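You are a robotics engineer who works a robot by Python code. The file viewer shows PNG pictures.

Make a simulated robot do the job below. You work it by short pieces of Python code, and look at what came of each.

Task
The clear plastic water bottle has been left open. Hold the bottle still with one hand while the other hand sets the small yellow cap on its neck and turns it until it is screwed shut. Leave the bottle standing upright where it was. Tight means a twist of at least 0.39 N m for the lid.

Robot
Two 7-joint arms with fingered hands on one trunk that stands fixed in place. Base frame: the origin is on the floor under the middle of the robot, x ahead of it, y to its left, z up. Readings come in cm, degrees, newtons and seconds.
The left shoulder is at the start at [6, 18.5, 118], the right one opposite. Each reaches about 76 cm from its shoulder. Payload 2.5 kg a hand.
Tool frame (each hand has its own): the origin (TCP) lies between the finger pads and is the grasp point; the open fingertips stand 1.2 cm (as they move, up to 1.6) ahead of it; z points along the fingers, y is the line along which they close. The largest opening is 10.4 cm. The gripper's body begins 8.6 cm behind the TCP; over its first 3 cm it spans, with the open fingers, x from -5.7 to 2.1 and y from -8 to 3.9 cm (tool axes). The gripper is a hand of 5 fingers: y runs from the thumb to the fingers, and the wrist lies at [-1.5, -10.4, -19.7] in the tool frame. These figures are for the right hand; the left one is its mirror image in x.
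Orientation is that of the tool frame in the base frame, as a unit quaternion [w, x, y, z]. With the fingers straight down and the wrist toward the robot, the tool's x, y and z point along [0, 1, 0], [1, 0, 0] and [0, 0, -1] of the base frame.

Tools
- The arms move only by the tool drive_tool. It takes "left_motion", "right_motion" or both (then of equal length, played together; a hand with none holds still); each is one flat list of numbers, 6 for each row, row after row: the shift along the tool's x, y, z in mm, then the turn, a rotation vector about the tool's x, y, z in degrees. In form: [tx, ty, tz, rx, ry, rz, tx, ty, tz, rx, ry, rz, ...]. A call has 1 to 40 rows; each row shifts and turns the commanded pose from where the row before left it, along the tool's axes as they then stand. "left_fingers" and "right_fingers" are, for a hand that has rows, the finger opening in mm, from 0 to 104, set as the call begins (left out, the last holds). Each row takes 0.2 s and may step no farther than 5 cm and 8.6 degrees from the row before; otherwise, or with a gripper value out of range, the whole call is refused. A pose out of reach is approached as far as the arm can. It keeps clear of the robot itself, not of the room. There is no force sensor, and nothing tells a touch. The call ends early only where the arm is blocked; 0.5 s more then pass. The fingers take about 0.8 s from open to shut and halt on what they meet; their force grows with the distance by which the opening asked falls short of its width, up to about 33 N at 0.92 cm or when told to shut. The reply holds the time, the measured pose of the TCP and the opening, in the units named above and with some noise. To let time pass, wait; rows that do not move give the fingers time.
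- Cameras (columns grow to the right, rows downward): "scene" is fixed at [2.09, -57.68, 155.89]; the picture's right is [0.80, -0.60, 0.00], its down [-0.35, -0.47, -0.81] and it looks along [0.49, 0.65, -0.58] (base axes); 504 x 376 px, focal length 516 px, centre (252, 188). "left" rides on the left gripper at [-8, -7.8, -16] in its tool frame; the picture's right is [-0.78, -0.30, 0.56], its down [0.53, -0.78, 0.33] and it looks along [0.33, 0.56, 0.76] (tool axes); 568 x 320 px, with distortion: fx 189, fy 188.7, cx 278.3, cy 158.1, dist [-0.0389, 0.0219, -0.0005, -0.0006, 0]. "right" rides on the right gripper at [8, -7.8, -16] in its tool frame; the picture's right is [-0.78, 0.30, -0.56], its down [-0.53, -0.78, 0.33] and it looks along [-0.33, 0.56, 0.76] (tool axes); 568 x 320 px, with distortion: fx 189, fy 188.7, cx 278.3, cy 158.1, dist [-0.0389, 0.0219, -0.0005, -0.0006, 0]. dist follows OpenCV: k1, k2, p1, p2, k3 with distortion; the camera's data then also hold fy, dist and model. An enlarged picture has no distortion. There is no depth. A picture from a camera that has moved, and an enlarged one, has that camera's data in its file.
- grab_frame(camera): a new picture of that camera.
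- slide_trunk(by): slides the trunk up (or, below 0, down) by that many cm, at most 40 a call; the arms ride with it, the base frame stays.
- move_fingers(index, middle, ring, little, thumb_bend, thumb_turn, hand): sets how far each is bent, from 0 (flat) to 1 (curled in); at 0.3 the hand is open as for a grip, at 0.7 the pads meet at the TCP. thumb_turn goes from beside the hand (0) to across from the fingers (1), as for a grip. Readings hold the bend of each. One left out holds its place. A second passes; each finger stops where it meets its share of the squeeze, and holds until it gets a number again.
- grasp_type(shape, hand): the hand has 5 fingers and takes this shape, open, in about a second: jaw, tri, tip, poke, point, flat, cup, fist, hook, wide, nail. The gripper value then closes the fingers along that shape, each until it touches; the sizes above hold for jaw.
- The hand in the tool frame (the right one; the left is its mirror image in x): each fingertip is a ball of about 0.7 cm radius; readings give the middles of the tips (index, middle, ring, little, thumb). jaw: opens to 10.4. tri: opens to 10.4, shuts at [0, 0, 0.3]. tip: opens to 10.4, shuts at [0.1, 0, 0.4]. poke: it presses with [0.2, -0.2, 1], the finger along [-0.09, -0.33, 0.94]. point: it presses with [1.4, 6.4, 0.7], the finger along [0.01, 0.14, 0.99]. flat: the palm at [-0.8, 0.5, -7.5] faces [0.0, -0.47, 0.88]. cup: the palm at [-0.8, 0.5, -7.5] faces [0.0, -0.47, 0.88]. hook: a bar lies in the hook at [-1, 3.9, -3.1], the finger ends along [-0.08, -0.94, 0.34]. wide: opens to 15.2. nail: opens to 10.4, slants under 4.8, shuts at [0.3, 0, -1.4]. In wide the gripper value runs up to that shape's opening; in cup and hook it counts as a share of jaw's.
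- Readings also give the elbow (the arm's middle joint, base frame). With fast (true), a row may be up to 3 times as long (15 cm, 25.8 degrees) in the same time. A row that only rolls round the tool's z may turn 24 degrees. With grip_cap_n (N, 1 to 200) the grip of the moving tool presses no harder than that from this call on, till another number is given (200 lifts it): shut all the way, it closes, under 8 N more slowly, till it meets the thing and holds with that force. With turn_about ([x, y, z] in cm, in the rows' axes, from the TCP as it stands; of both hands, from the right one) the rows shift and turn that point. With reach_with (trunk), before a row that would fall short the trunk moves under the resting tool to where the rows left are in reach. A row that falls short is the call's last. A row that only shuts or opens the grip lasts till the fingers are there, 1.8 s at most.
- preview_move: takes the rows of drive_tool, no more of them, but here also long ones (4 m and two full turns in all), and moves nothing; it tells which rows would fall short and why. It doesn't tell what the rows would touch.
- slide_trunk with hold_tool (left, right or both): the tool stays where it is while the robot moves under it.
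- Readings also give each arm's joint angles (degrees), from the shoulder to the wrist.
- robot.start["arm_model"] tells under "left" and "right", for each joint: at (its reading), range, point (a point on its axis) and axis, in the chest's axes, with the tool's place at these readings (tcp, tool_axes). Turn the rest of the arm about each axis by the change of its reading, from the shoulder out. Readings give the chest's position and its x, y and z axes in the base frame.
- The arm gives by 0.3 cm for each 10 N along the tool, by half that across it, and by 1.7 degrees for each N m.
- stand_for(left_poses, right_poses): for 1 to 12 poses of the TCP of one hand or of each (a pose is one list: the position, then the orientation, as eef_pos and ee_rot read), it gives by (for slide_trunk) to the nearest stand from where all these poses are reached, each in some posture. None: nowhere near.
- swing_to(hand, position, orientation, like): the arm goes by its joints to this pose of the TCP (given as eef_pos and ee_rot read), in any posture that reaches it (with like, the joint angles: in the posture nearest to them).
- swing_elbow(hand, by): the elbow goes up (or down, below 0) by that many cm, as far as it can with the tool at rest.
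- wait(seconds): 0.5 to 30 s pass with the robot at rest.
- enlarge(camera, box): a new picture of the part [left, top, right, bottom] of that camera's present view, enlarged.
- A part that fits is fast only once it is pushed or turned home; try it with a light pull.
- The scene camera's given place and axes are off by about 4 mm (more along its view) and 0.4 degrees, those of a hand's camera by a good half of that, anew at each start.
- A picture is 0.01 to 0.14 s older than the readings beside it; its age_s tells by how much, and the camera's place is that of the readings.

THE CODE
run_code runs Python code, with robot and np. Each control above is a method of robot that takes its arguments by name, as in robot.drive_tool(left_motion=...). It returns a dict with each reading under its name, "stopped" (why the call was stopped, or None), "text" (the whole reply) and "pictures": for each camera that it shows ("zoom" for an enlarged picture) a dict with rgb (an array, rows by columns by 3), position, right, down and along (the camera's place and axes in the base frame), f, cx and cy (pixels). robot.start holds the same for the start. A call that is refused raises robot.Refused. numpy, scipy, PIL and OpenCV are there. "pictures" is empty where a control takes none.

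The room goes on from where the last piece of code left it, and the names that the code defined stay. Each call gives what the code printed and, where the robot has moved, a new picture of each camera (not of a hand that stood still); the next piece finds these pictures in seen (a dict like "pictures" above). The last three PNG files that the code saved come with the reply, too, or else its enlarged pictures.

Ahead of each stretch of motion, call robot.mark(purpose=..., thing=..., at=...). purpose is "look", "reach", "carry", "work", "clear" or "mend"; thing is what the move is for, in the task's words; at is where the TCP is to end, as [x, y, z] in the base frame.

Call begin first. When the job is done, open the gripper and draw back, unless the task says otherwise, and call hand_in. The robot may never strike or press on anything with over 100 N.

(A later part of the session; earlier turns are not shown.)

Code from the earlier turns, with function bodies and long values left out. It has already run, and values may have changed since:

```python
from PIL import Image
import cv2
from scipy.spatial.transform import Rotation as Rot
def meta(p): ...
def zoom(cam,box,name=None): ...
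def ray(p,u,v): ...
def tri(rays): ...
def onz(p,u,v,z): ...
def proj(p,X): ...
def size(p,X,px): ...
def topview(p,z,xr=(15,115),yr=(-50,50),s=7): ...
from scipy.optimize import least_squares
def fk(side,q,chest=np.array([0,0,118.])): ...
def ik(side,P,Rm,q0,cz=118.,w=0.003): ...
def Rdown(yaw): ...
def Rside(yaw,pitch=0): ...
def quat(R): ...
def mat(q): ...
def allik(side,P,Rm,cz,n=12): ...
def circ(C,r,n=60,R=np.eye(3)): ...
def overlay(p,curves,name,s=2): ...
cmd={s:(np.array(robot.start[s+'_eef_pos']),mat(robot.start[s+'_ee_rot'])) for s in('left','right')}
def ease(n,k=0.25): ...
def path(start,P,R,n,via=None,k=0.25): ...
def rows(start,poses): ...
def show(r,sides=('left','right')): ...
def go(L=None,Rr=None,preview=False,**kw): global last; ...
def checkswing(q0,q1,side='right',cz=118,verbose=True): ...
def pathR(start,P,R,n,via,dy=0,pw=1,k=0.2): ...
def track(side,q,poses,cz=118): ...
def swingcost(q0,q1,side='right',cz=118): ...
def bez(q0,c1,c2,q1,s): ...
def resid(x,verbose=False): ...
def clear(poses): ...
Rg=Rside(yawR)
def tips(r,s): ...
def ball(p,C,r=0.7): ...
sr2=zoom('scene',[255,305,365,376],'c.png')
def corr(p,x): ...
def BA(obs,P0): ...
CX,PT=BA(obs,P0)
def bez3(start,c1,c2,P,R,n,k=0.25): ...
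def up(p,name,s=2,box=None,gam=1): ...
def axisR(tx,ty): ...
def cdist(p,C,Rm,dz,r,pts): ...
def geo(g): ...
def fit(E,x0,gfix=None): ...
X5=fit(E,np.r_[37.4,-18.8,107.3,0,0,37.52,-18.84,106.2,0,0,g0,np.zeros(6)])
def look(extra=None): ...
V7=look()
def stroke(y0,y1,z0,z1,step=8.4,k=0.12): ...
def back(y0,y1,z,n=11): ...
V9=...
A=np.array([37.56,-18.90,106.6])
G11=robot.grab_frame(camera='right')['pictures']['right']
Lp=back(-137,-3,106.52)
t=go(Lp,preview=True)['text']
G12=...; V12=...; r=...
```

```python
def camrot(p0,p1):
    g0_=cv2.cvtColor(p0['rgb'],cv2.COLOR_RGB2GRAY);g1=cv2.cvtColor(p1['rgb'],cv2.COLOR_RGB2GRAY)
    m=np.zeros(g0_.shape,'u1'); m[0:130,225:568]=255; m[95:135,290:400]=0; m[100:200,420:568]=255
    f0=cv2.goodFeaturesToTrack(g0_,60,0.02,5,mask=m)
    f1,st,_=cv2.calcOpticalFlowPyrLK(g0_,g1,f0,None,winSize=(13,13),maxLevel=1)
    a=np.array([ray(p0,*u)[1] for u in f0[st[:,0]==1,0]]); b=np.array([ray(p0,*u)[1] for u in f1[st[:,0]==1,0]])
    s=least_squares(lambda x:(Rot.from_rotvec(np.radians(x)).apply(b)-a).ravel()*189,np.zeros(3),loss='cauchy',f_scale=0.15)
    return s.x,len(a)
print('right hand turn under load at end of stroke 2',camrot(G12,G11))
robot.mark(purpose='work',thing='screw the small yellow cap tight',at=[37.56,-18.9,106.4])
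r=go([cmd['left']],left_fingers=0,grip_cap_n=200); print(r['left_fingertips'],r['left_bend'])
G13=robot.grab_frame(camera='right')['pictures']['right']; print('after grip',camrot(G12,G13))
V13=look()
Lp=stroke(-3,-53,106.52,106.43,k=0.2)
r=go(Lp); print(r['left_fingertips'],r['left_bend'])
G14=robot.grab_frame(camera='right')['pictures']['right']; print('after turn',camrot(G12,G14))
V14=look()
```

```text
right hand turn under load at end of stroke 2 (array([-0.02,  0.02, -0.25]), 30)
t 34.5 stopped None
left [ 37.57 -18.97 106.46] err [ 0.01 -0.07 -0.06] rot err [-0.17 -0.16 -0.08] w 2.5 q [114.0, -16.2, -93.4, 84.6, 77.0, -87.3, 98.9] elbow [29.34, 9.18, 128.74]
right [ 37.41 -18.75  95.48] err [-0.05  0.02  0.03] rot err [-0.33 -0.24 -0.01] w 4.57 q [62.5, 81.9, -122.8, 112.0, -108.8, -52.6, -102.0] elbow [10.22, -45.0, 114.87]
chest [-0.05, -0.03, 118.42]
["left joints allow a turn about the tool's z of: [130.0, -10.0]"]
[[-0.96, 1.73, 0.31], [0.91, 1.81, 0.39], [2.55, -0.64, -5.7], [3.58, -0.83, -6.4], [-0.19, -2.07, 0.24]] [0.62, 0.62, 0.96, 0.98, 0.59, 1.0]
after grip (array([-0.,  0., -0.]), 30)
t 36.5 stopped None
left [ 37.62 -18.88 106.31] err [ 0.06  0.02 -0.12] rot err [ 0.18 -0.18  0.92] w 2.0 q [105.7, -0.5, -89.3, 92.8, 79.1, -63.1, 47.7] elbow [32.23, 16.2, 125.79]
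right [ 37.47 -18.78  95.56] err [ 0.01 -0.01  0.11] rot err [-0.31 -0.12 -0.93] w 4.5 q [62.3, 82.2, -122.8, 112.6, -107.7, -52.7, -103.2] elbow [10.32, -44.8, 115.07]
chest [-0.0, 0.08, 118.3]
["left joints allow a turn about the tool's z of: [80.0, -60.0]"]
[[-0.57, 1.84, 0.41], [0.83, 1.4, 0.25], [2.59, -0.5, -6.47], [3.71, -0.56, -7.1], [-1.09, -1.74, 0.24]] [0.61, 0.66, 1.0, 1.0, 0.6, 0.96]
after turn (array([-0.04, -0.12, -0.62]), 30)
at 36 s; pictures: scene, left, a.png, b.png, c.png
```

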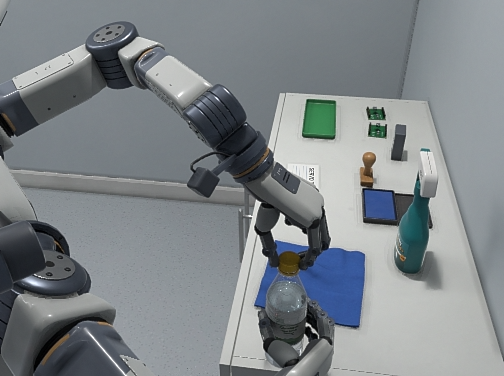

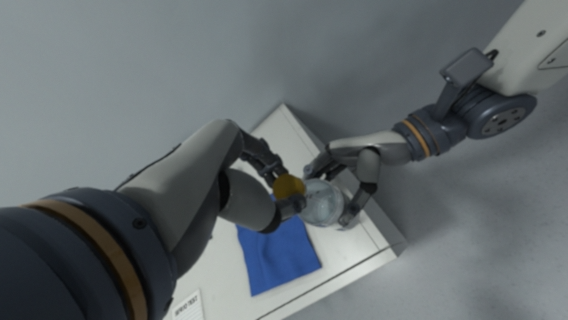

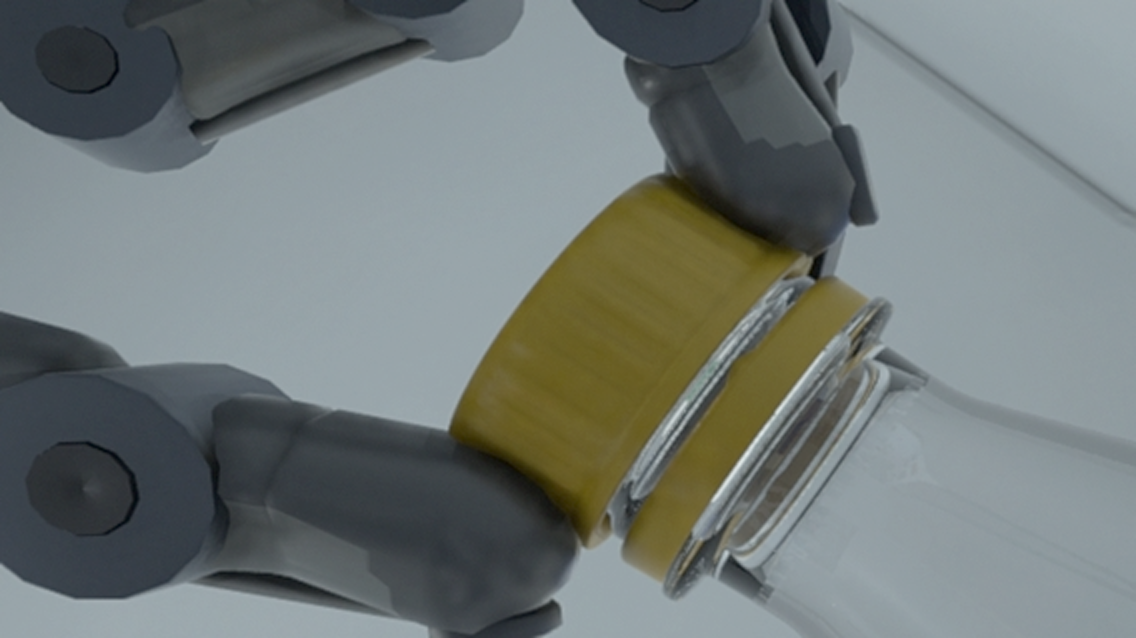

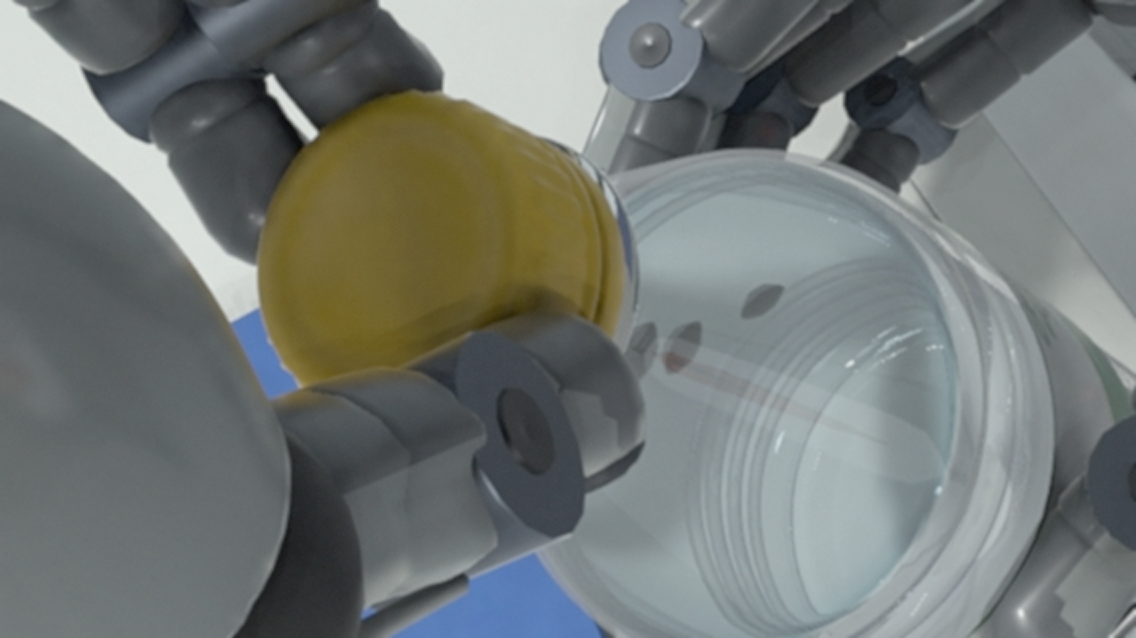

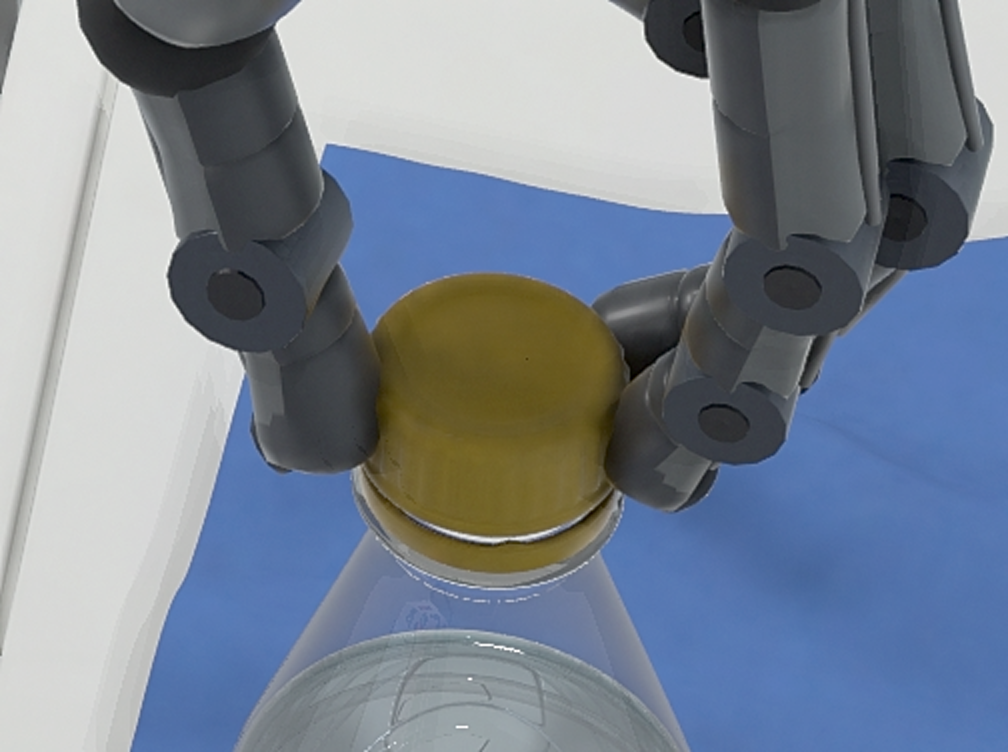

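```python
def unwrap(p,C,name=None):
    # picture resampled on the cylinder r=1.55 about the neck axis: columns = azimuth, rows = height
    q=corr(p,CX['right']); az0=np.degrees(np.arctan2(*(q['position']-C)[[1,0]]))
    az=np.radians(az0+np.arange(-70,70,0.25)); zs=np.arange(0.9,-2.0,-0.005)
    Z,Az=np.meshgrid(zs,az,indexing='ij')
    X=np.stack([C[0]+1.55*np.cos(Az),C[1]+1.55*np.sin(Az),C[2]+Z],-1).reshape(-1,3)
    uv=proj(q,X).reshape(Z.shape+(2,)).astype('f4')
    return cv2.remap(p['rgb'],uv[...,0],uv[...,1],cv2.INTER_CUBIC),zs
ims=[]
for nm,V in(('seat',V7),('s1',V9),('s2',V12),('grip',V13),('s3',V14)):
    p=dict(V[0]); 
    for k in('position','right','down','along'): p[k]=V12[0][k]
    im,zs=unwrap(p,X5[5:8]+[0,0,0.0]); ims.append(im)
    f=im.astype(float); yel=((f[...,0]-f[...,2])/(f.sum(-1)+1))[:,300:400].mean(1)
    th=0.16; cr=[zs[i]+(zs[i+1]-zs[i])*(th-yel[i])/(yel[i+1]-yel[i]) for i in range(len(zs)-1) if (yel[i]-th)*(yel[i+1]-th)<0]
    print(nm,np.round(cr,3).tolist())
Image.fromarray(np.hstack([(255*(i/255.)**.7).astype('u1') for i in ims[1:]])).resize((1680,435)).save('a.png')
ys=[]
for i in range(8):
    gl=robot.grab_frame(camera='left')['pictures']['left']; gr=robot.grab_frame(camera='right')['pictures']['right']
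    def toolR(p,s):
        sx=1 if s=='right' else -1
        p0=robot.start['pictures'][s]; M0=np.stack([p0['right'],p0['down'],p0['along']],1); M=np.stack([p['right'],p['down'],p['along']],1)
        return M@M0.T@mat(robot.start[s+'_ee_rot'])
    ys.append([Rot.from_matrix(toolR(g,s)@cmd[s][1].T).as_rotvec(degrees=True)[2] for g,s in((gl,'left'),(gr,'right'))])
print(np.array(ys).T, 'right unloaded',[Rot.from_matrix(toolR(g,'right')@cmd['right'][1].T).as_rotvec(degrees=True)[2].round(2) for g in(G12,G13,V12[0],V13[0])],'left unloaded',[Rot.from_matrix(toolR(g,'left')@Rdown(-3).T).as_rotvec(degrees=True)[2].round(2) for g in(V12[1],V13[1],V9[1])])
```

```text
seat [0.634, -0.589, -1.068, -1.472]
s1 [0.513, -0.721, -1.061, -1.462]
s2 [0.395, -0.844, -1.051, -1.452]
grip [0.394, -0.847, -1.053, -1.456]
s3 [0.402, -0.866, -1.069, -1.483]
[[ 0.72  0.72  0.72  0.72  0.72  0.72  0.72  0.72]
 [-1.03 -1.03 -1.03 -1.03 -1.03 -1.03 -1.03 -1.03]] right unloaded [np.float64(-0.16), np.float64(-0.18), np.float64(-0.16), np.float64(-0.18)] left unloaded [np.float64(-0.03), np.float64(-0.17), np.float64(-0.18)]
at 36 s; pictures: a.png
```

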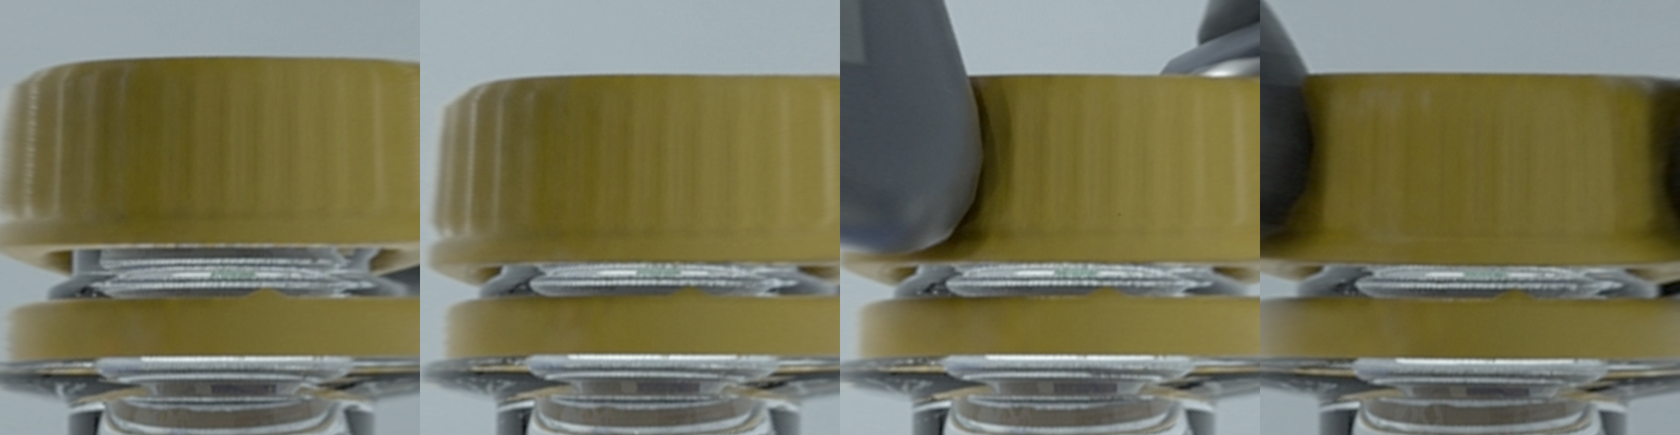

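```python
robot.mark(purpose='work',thing='screw the small yellow cap tight',at=[37.56,-18.9,106.4])
P=cmd['left'][0]
Lp=[(P,Rdown(y)) for y in(-56,-60,-63,-65)]
r=go(Lp); print(r['left_fingertips'],r['left_bend'])
V15=look(); G15=robot.grab_frame(camera='right')['pictures']['right']; print('bg',camrot(G12,G15))
print([Rot.from_matrix(toolR(g,s)@cmd[s][1].T).as_rotvec(degrees=True) for g,s in((V15[1],'left'),(V15[0],'right'))])
def gap(V):
    p=dict(V[0])
    for k in('position','right','down','along'): p[k]=V12[0][k]
    im,zs=unwrap(p,X5[5:8]); f=im.astype(float); yel=((f[...,0]-f[...,2])/(f.sum(-1)+1))[:,300:400].mean(1)
    th=0.16; return np.round([zs[i]+(zs[i+1]-zs[i])*(th-yel[i])/(yel[i+1]-yel[i]) for i in range(len(zs)-1) if (yel[i]-th)*(yel[i+1]-th)<0],3).tolist()
print(gap(V15))
```

```text
t 37.5 stopped None
left [ 37.78 -19.05 106.36] err [ 0.22 -0.15 -0.07] rot err [-0.14  0.09  1.02] w 1.97 q [102.0, 1.2, -86.8, 90.2, 84.7, -60.2, 29.9] elbow [32.09, 17.1, 124.07]
right [ 37.51 -18.82  95.57] err [ 0.05 -0.05  0.12] rot err [-0.2  -0.14 -1.05] w 4.41 q [62.2, 82.2, -122.8, 112.8, -107.3, -52.8, -103.5] elbow [10.32, -44.8, 115.07]
chest [0.02, 0.07, 118.31]
["left joints allow a turn about the tool's z of: [70.0, -70.0]"]
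[[-0.42, 1.9, 0.4], [1.02, 1.37, 0.28], [2.59, -0.5, -6.47], [3.71, -0.56, -7.1], [-1.09, -1.74, 0.24]] [0.6, 0.66, 1.0, 1.0, 0.6, 0.96]
bg (array([ 0.12, -0.03, -0.89]), 30)
[array([-0.15,  0.29,  0.95]), array([-0.29, -0.26, -1.23])]
[0.41, -0.867, -1.063, -1.479]
at 38 s; pictures: scene, left, a.png, b.png, c.png
```

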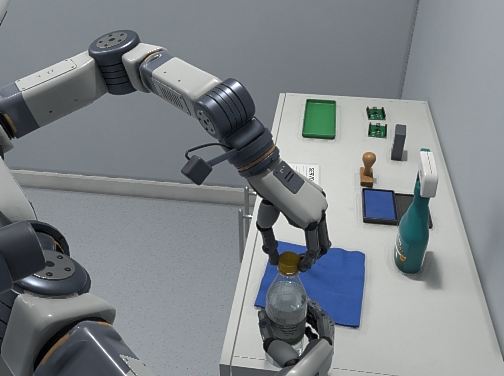

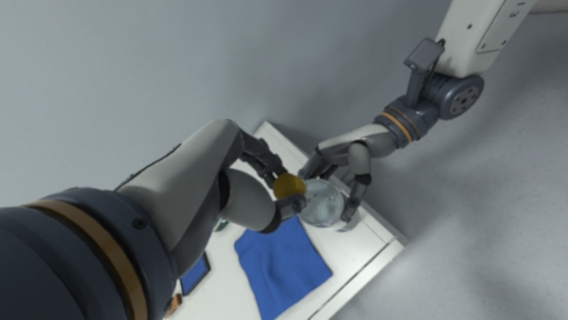

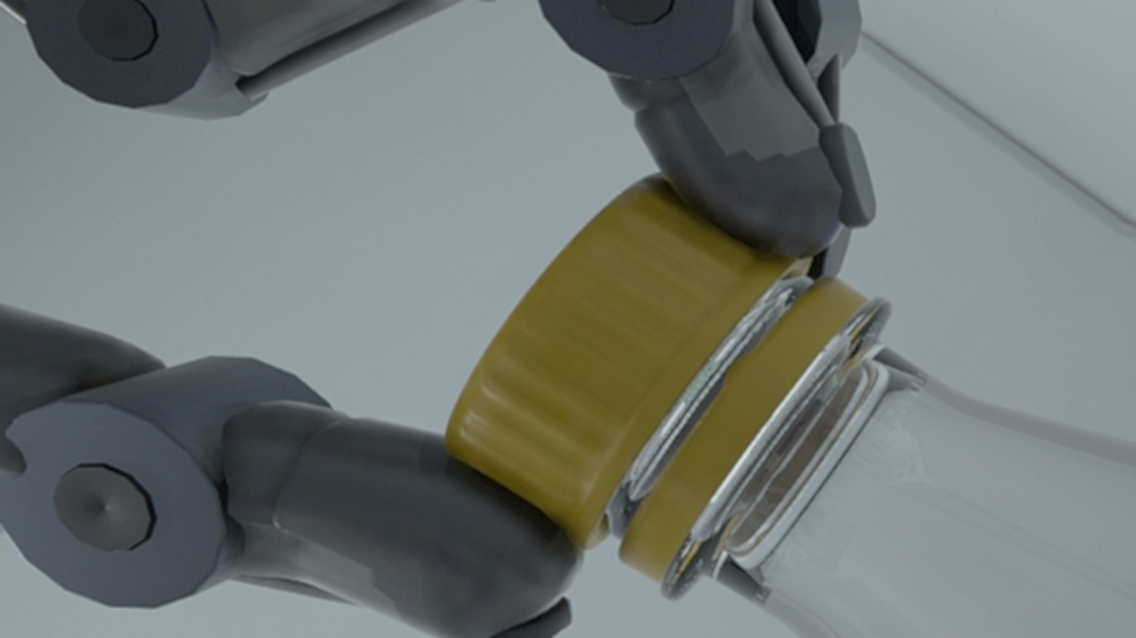

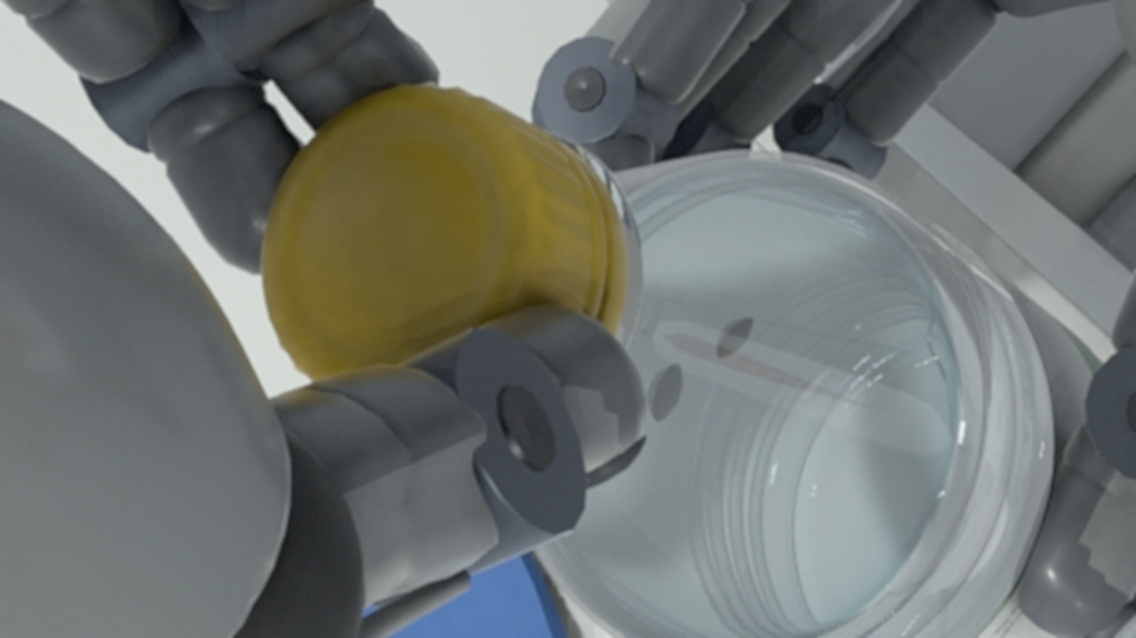

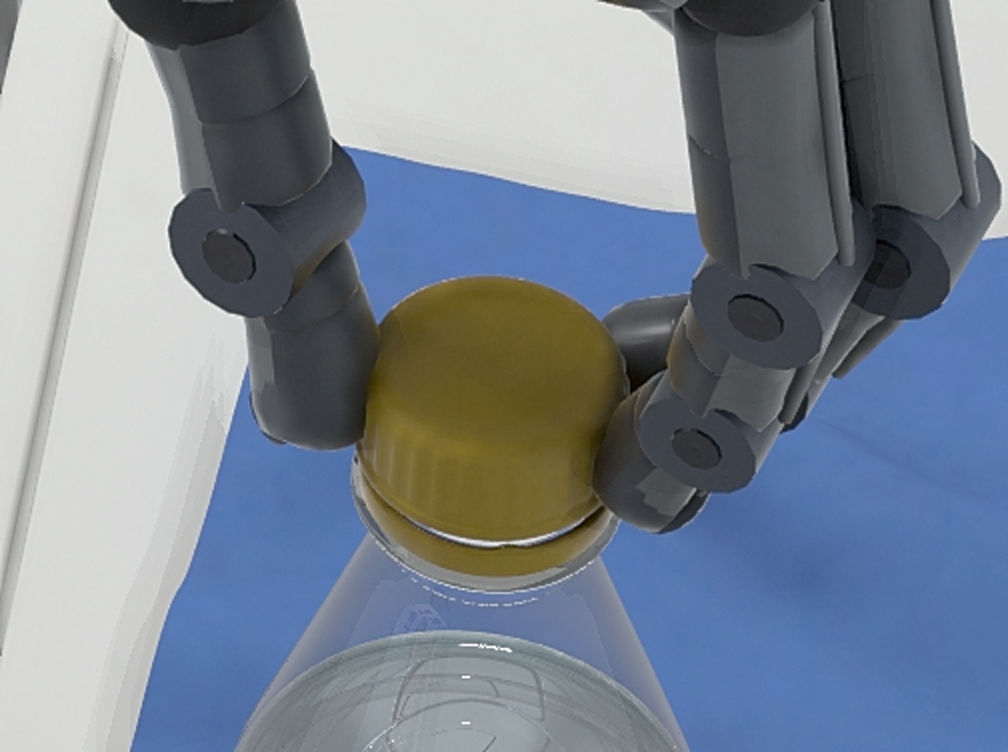

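```python
P=cmd['left'][0]
Lp=[cmd['left']]*2+bez3(cmd['left'],P+[0,0,7],[37.5,-13,117],[37,-2,117],Rdown(-45),11)
t=go(Lp,preview=True)['text']
if t.startswith('every row'):
    robot.mark(purpose='clear',thing='let go of the small yellow cap',at=[37,-2,117])
    r=go(Lp,left_fingers=70)
    V16=look(); print(gap(V16))
    Rp=[cmd['right']]*3+path(cmd['right'],cmd['right'][0]-11*Rg[:,2]+[0,0,1.0],Rg,9)
    go(None,Rp,preview=True)
```

```text
every row is in reach
left fingertips at the last pose, as now bent (base frame): [[38.1, -3.6, 116.6], [38.7, -2.3, 116.7], [38.5, 0.2, 123.5], [39.3, 1.0, 124.1], [35.0, -1.5, 116.8]]
t 41.4 stopped None
left [ 37.09  -2.   116.93] err [ 0.09  0.   -0.07] rot err [-0.04  0.11  0.03] w 7.09 q [114.6, 31.8, -76.7, 111.9, 96.0, -77.1, 41.4] elbow [27.7, 31.14, 128.98]
right [ 37.51 -18.78  95.41] err [ 0.05 -0.01 -0.04] rot err [-0.31 -0.12 -0.12] w 4.47 q [62.5, 81.8, -122.8, 111.9, -108.7, -52.6, -102.1] elbow [10.44, -45.06, 115.07]
chest [0.02, 0.06, 118.57]
["left joints allow a turn about the tool's z of: [120.0, -130.0]"]
[0.389, -0.859, -1.051, -1.461]
every row is in reach
right fingertips at the last pose, as now bent (base frame): [[37.3, -29.8, 97.1], [37.4, -29.9, 95.5], [37.3, -30.2, 93.7], [36.6, -31.3, 92.3], [30.9, -27.9, 96.5]]
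at 41 s; pictures: scene, left, a.png, b.png, c.png
```

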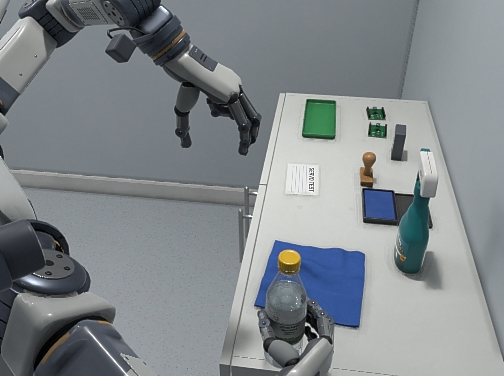

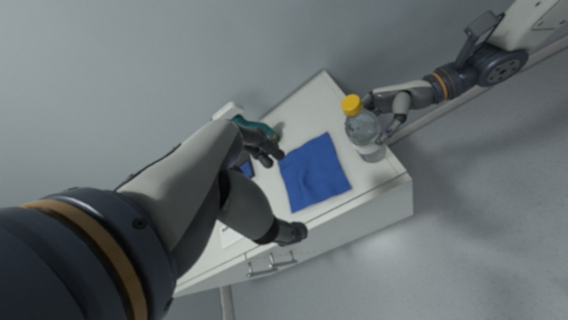

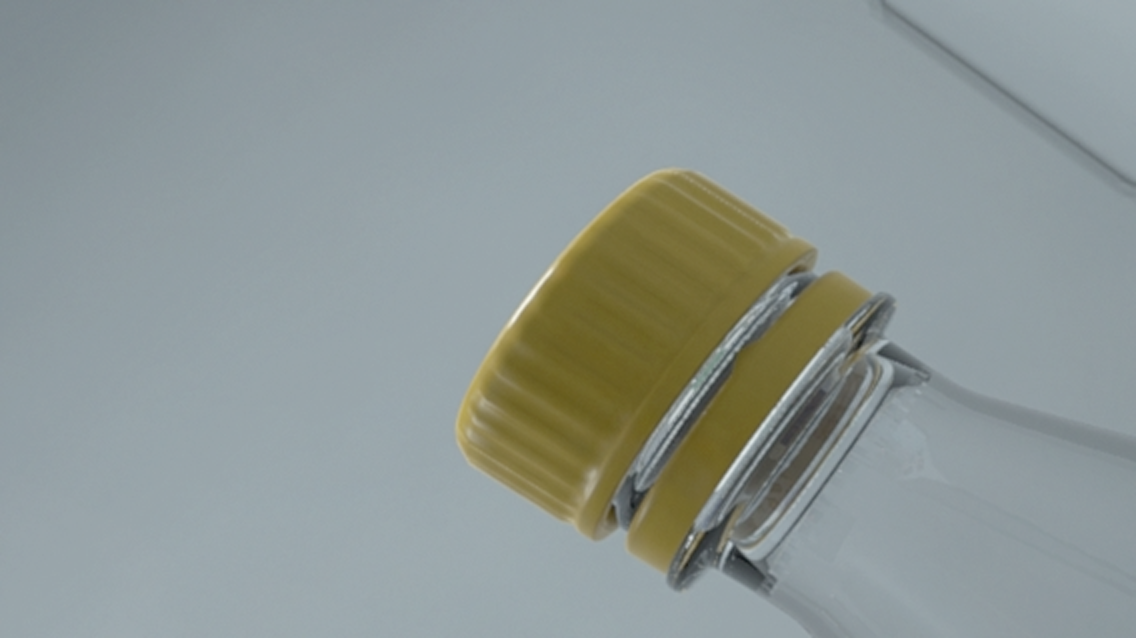

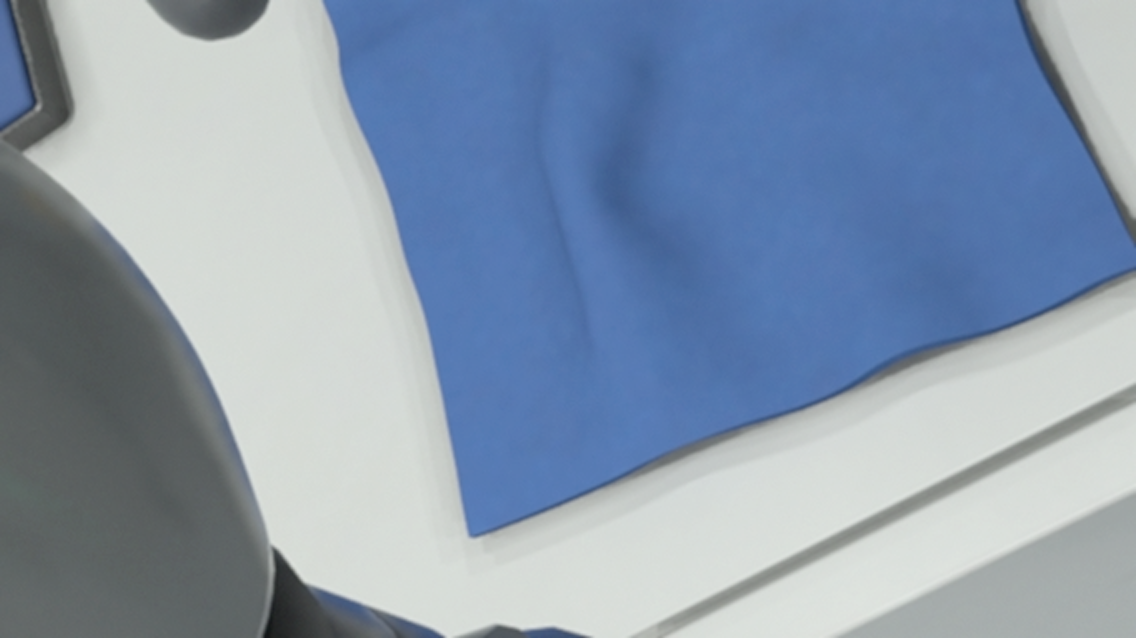

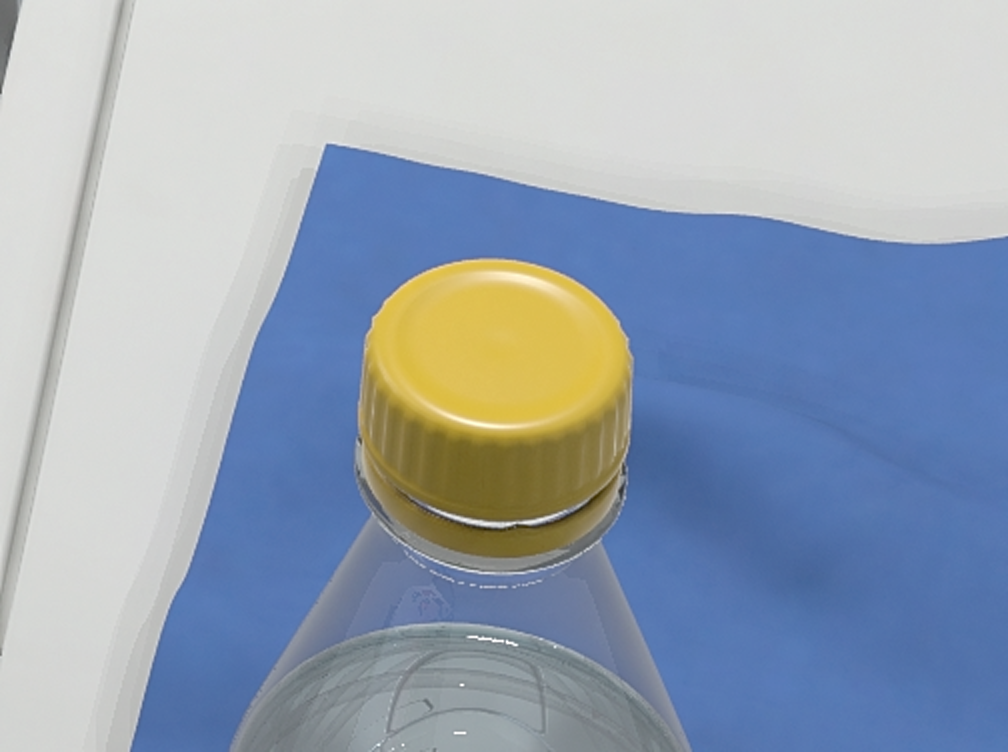

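```python
robot.mark(purpose='clear',thing='let go of the water bottle',at=[float(v) for v in Rp[-1][0]])
r=go(None,Rp,right_fingers=104)
e1=zoom('scene',[215,235,380,376]); up(e1,'a.png')
e2=zoom('right',[150,130,310,260]); up(e2,'b.png')
e3=zoom('scene',[255,305,365,376]); Image.fromarray(np.hstack([sr2['rgb'],e3['rgb']])).save('c.png')
```

```text
t 45.7 stopped None
left [ 37.11  -2.05 116.93] err [ 0.11 -0.05 -0.07] rot err [0.06 0.15 0.03] w 7.09 q [114.6, 31.7, -76.7, 111.8, 96.1, -77.1, 41.3] elbow [27.56, 30.73, 129.27]
right [ 33.98 -29.18  96.45] err [-0.08  0.05  0.  ] rot err [-0.18 -0.03 -0.12] w 10.33 q [60.6, 94.1, -121.5, 99.7, -128.5, -62.3, -77.7] elbow [5.25, -45.71, 117.8]
chest [0.03, 0.05, 118.57]
["right joints allow a turn about the tool's z of: [50.0, -70.0]"]
at 46 s; pictures: scene, right, a.png, b.png, c.png
```

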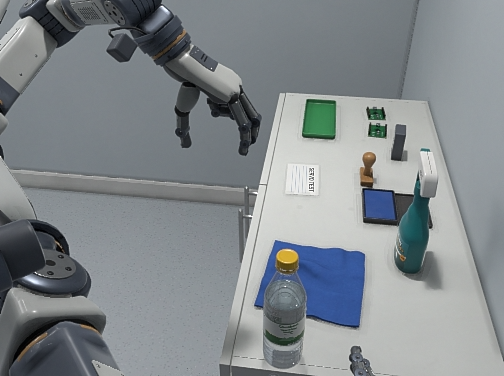

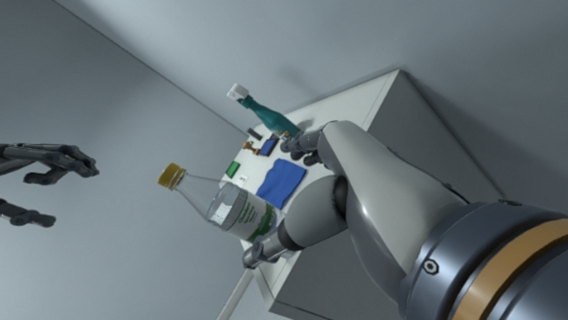

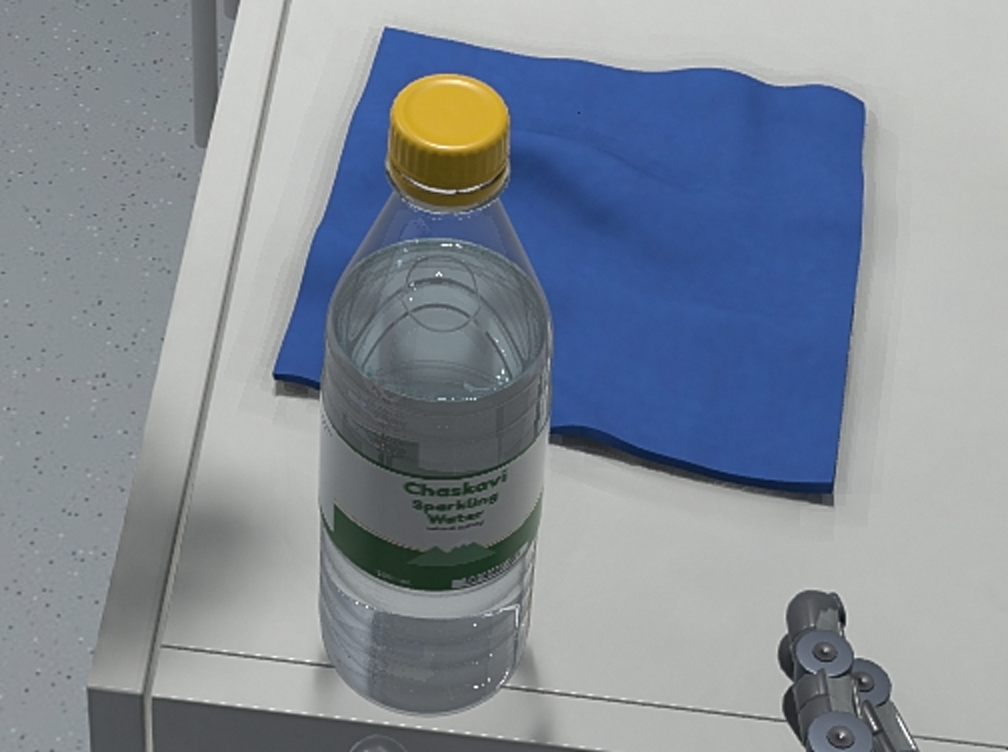

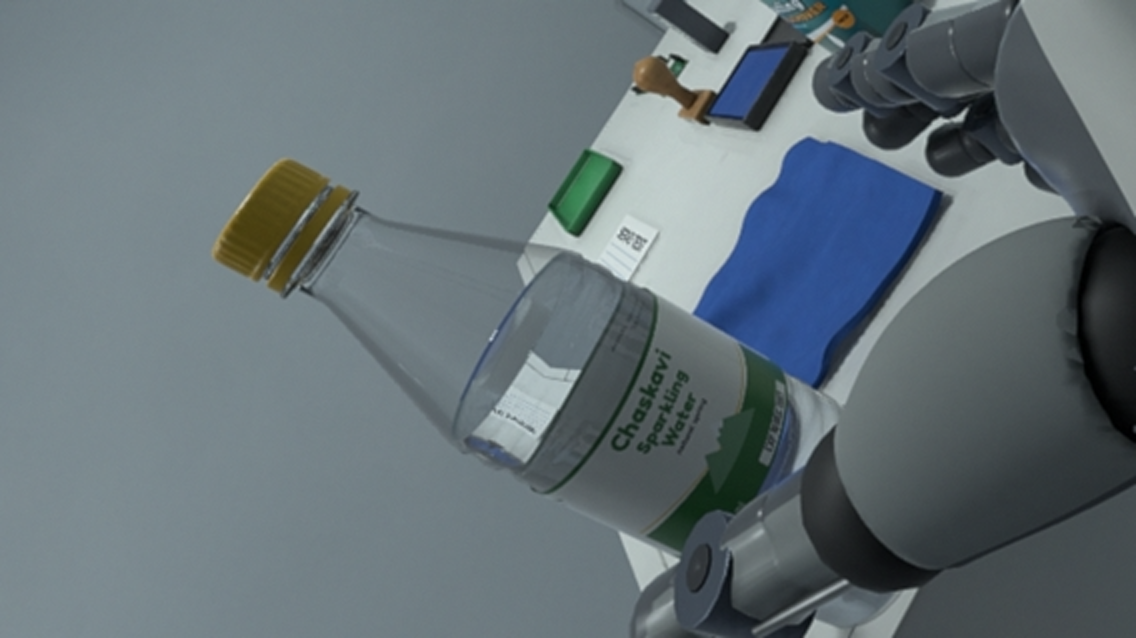

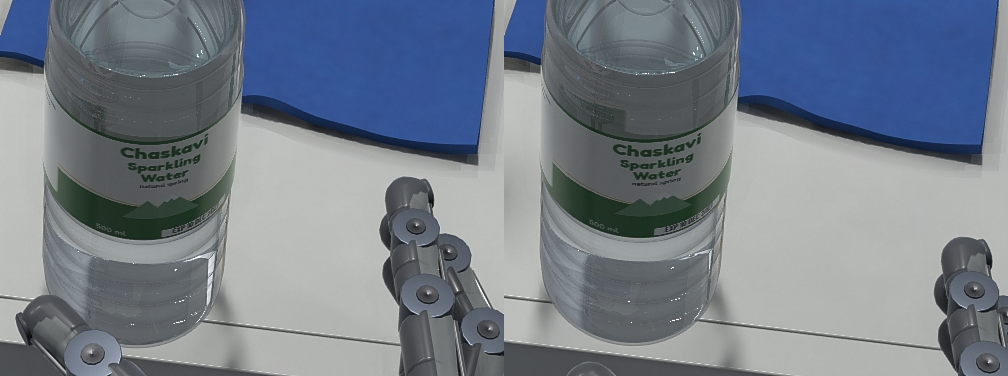

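Request:
hand_in()

```text
Handed in.
```

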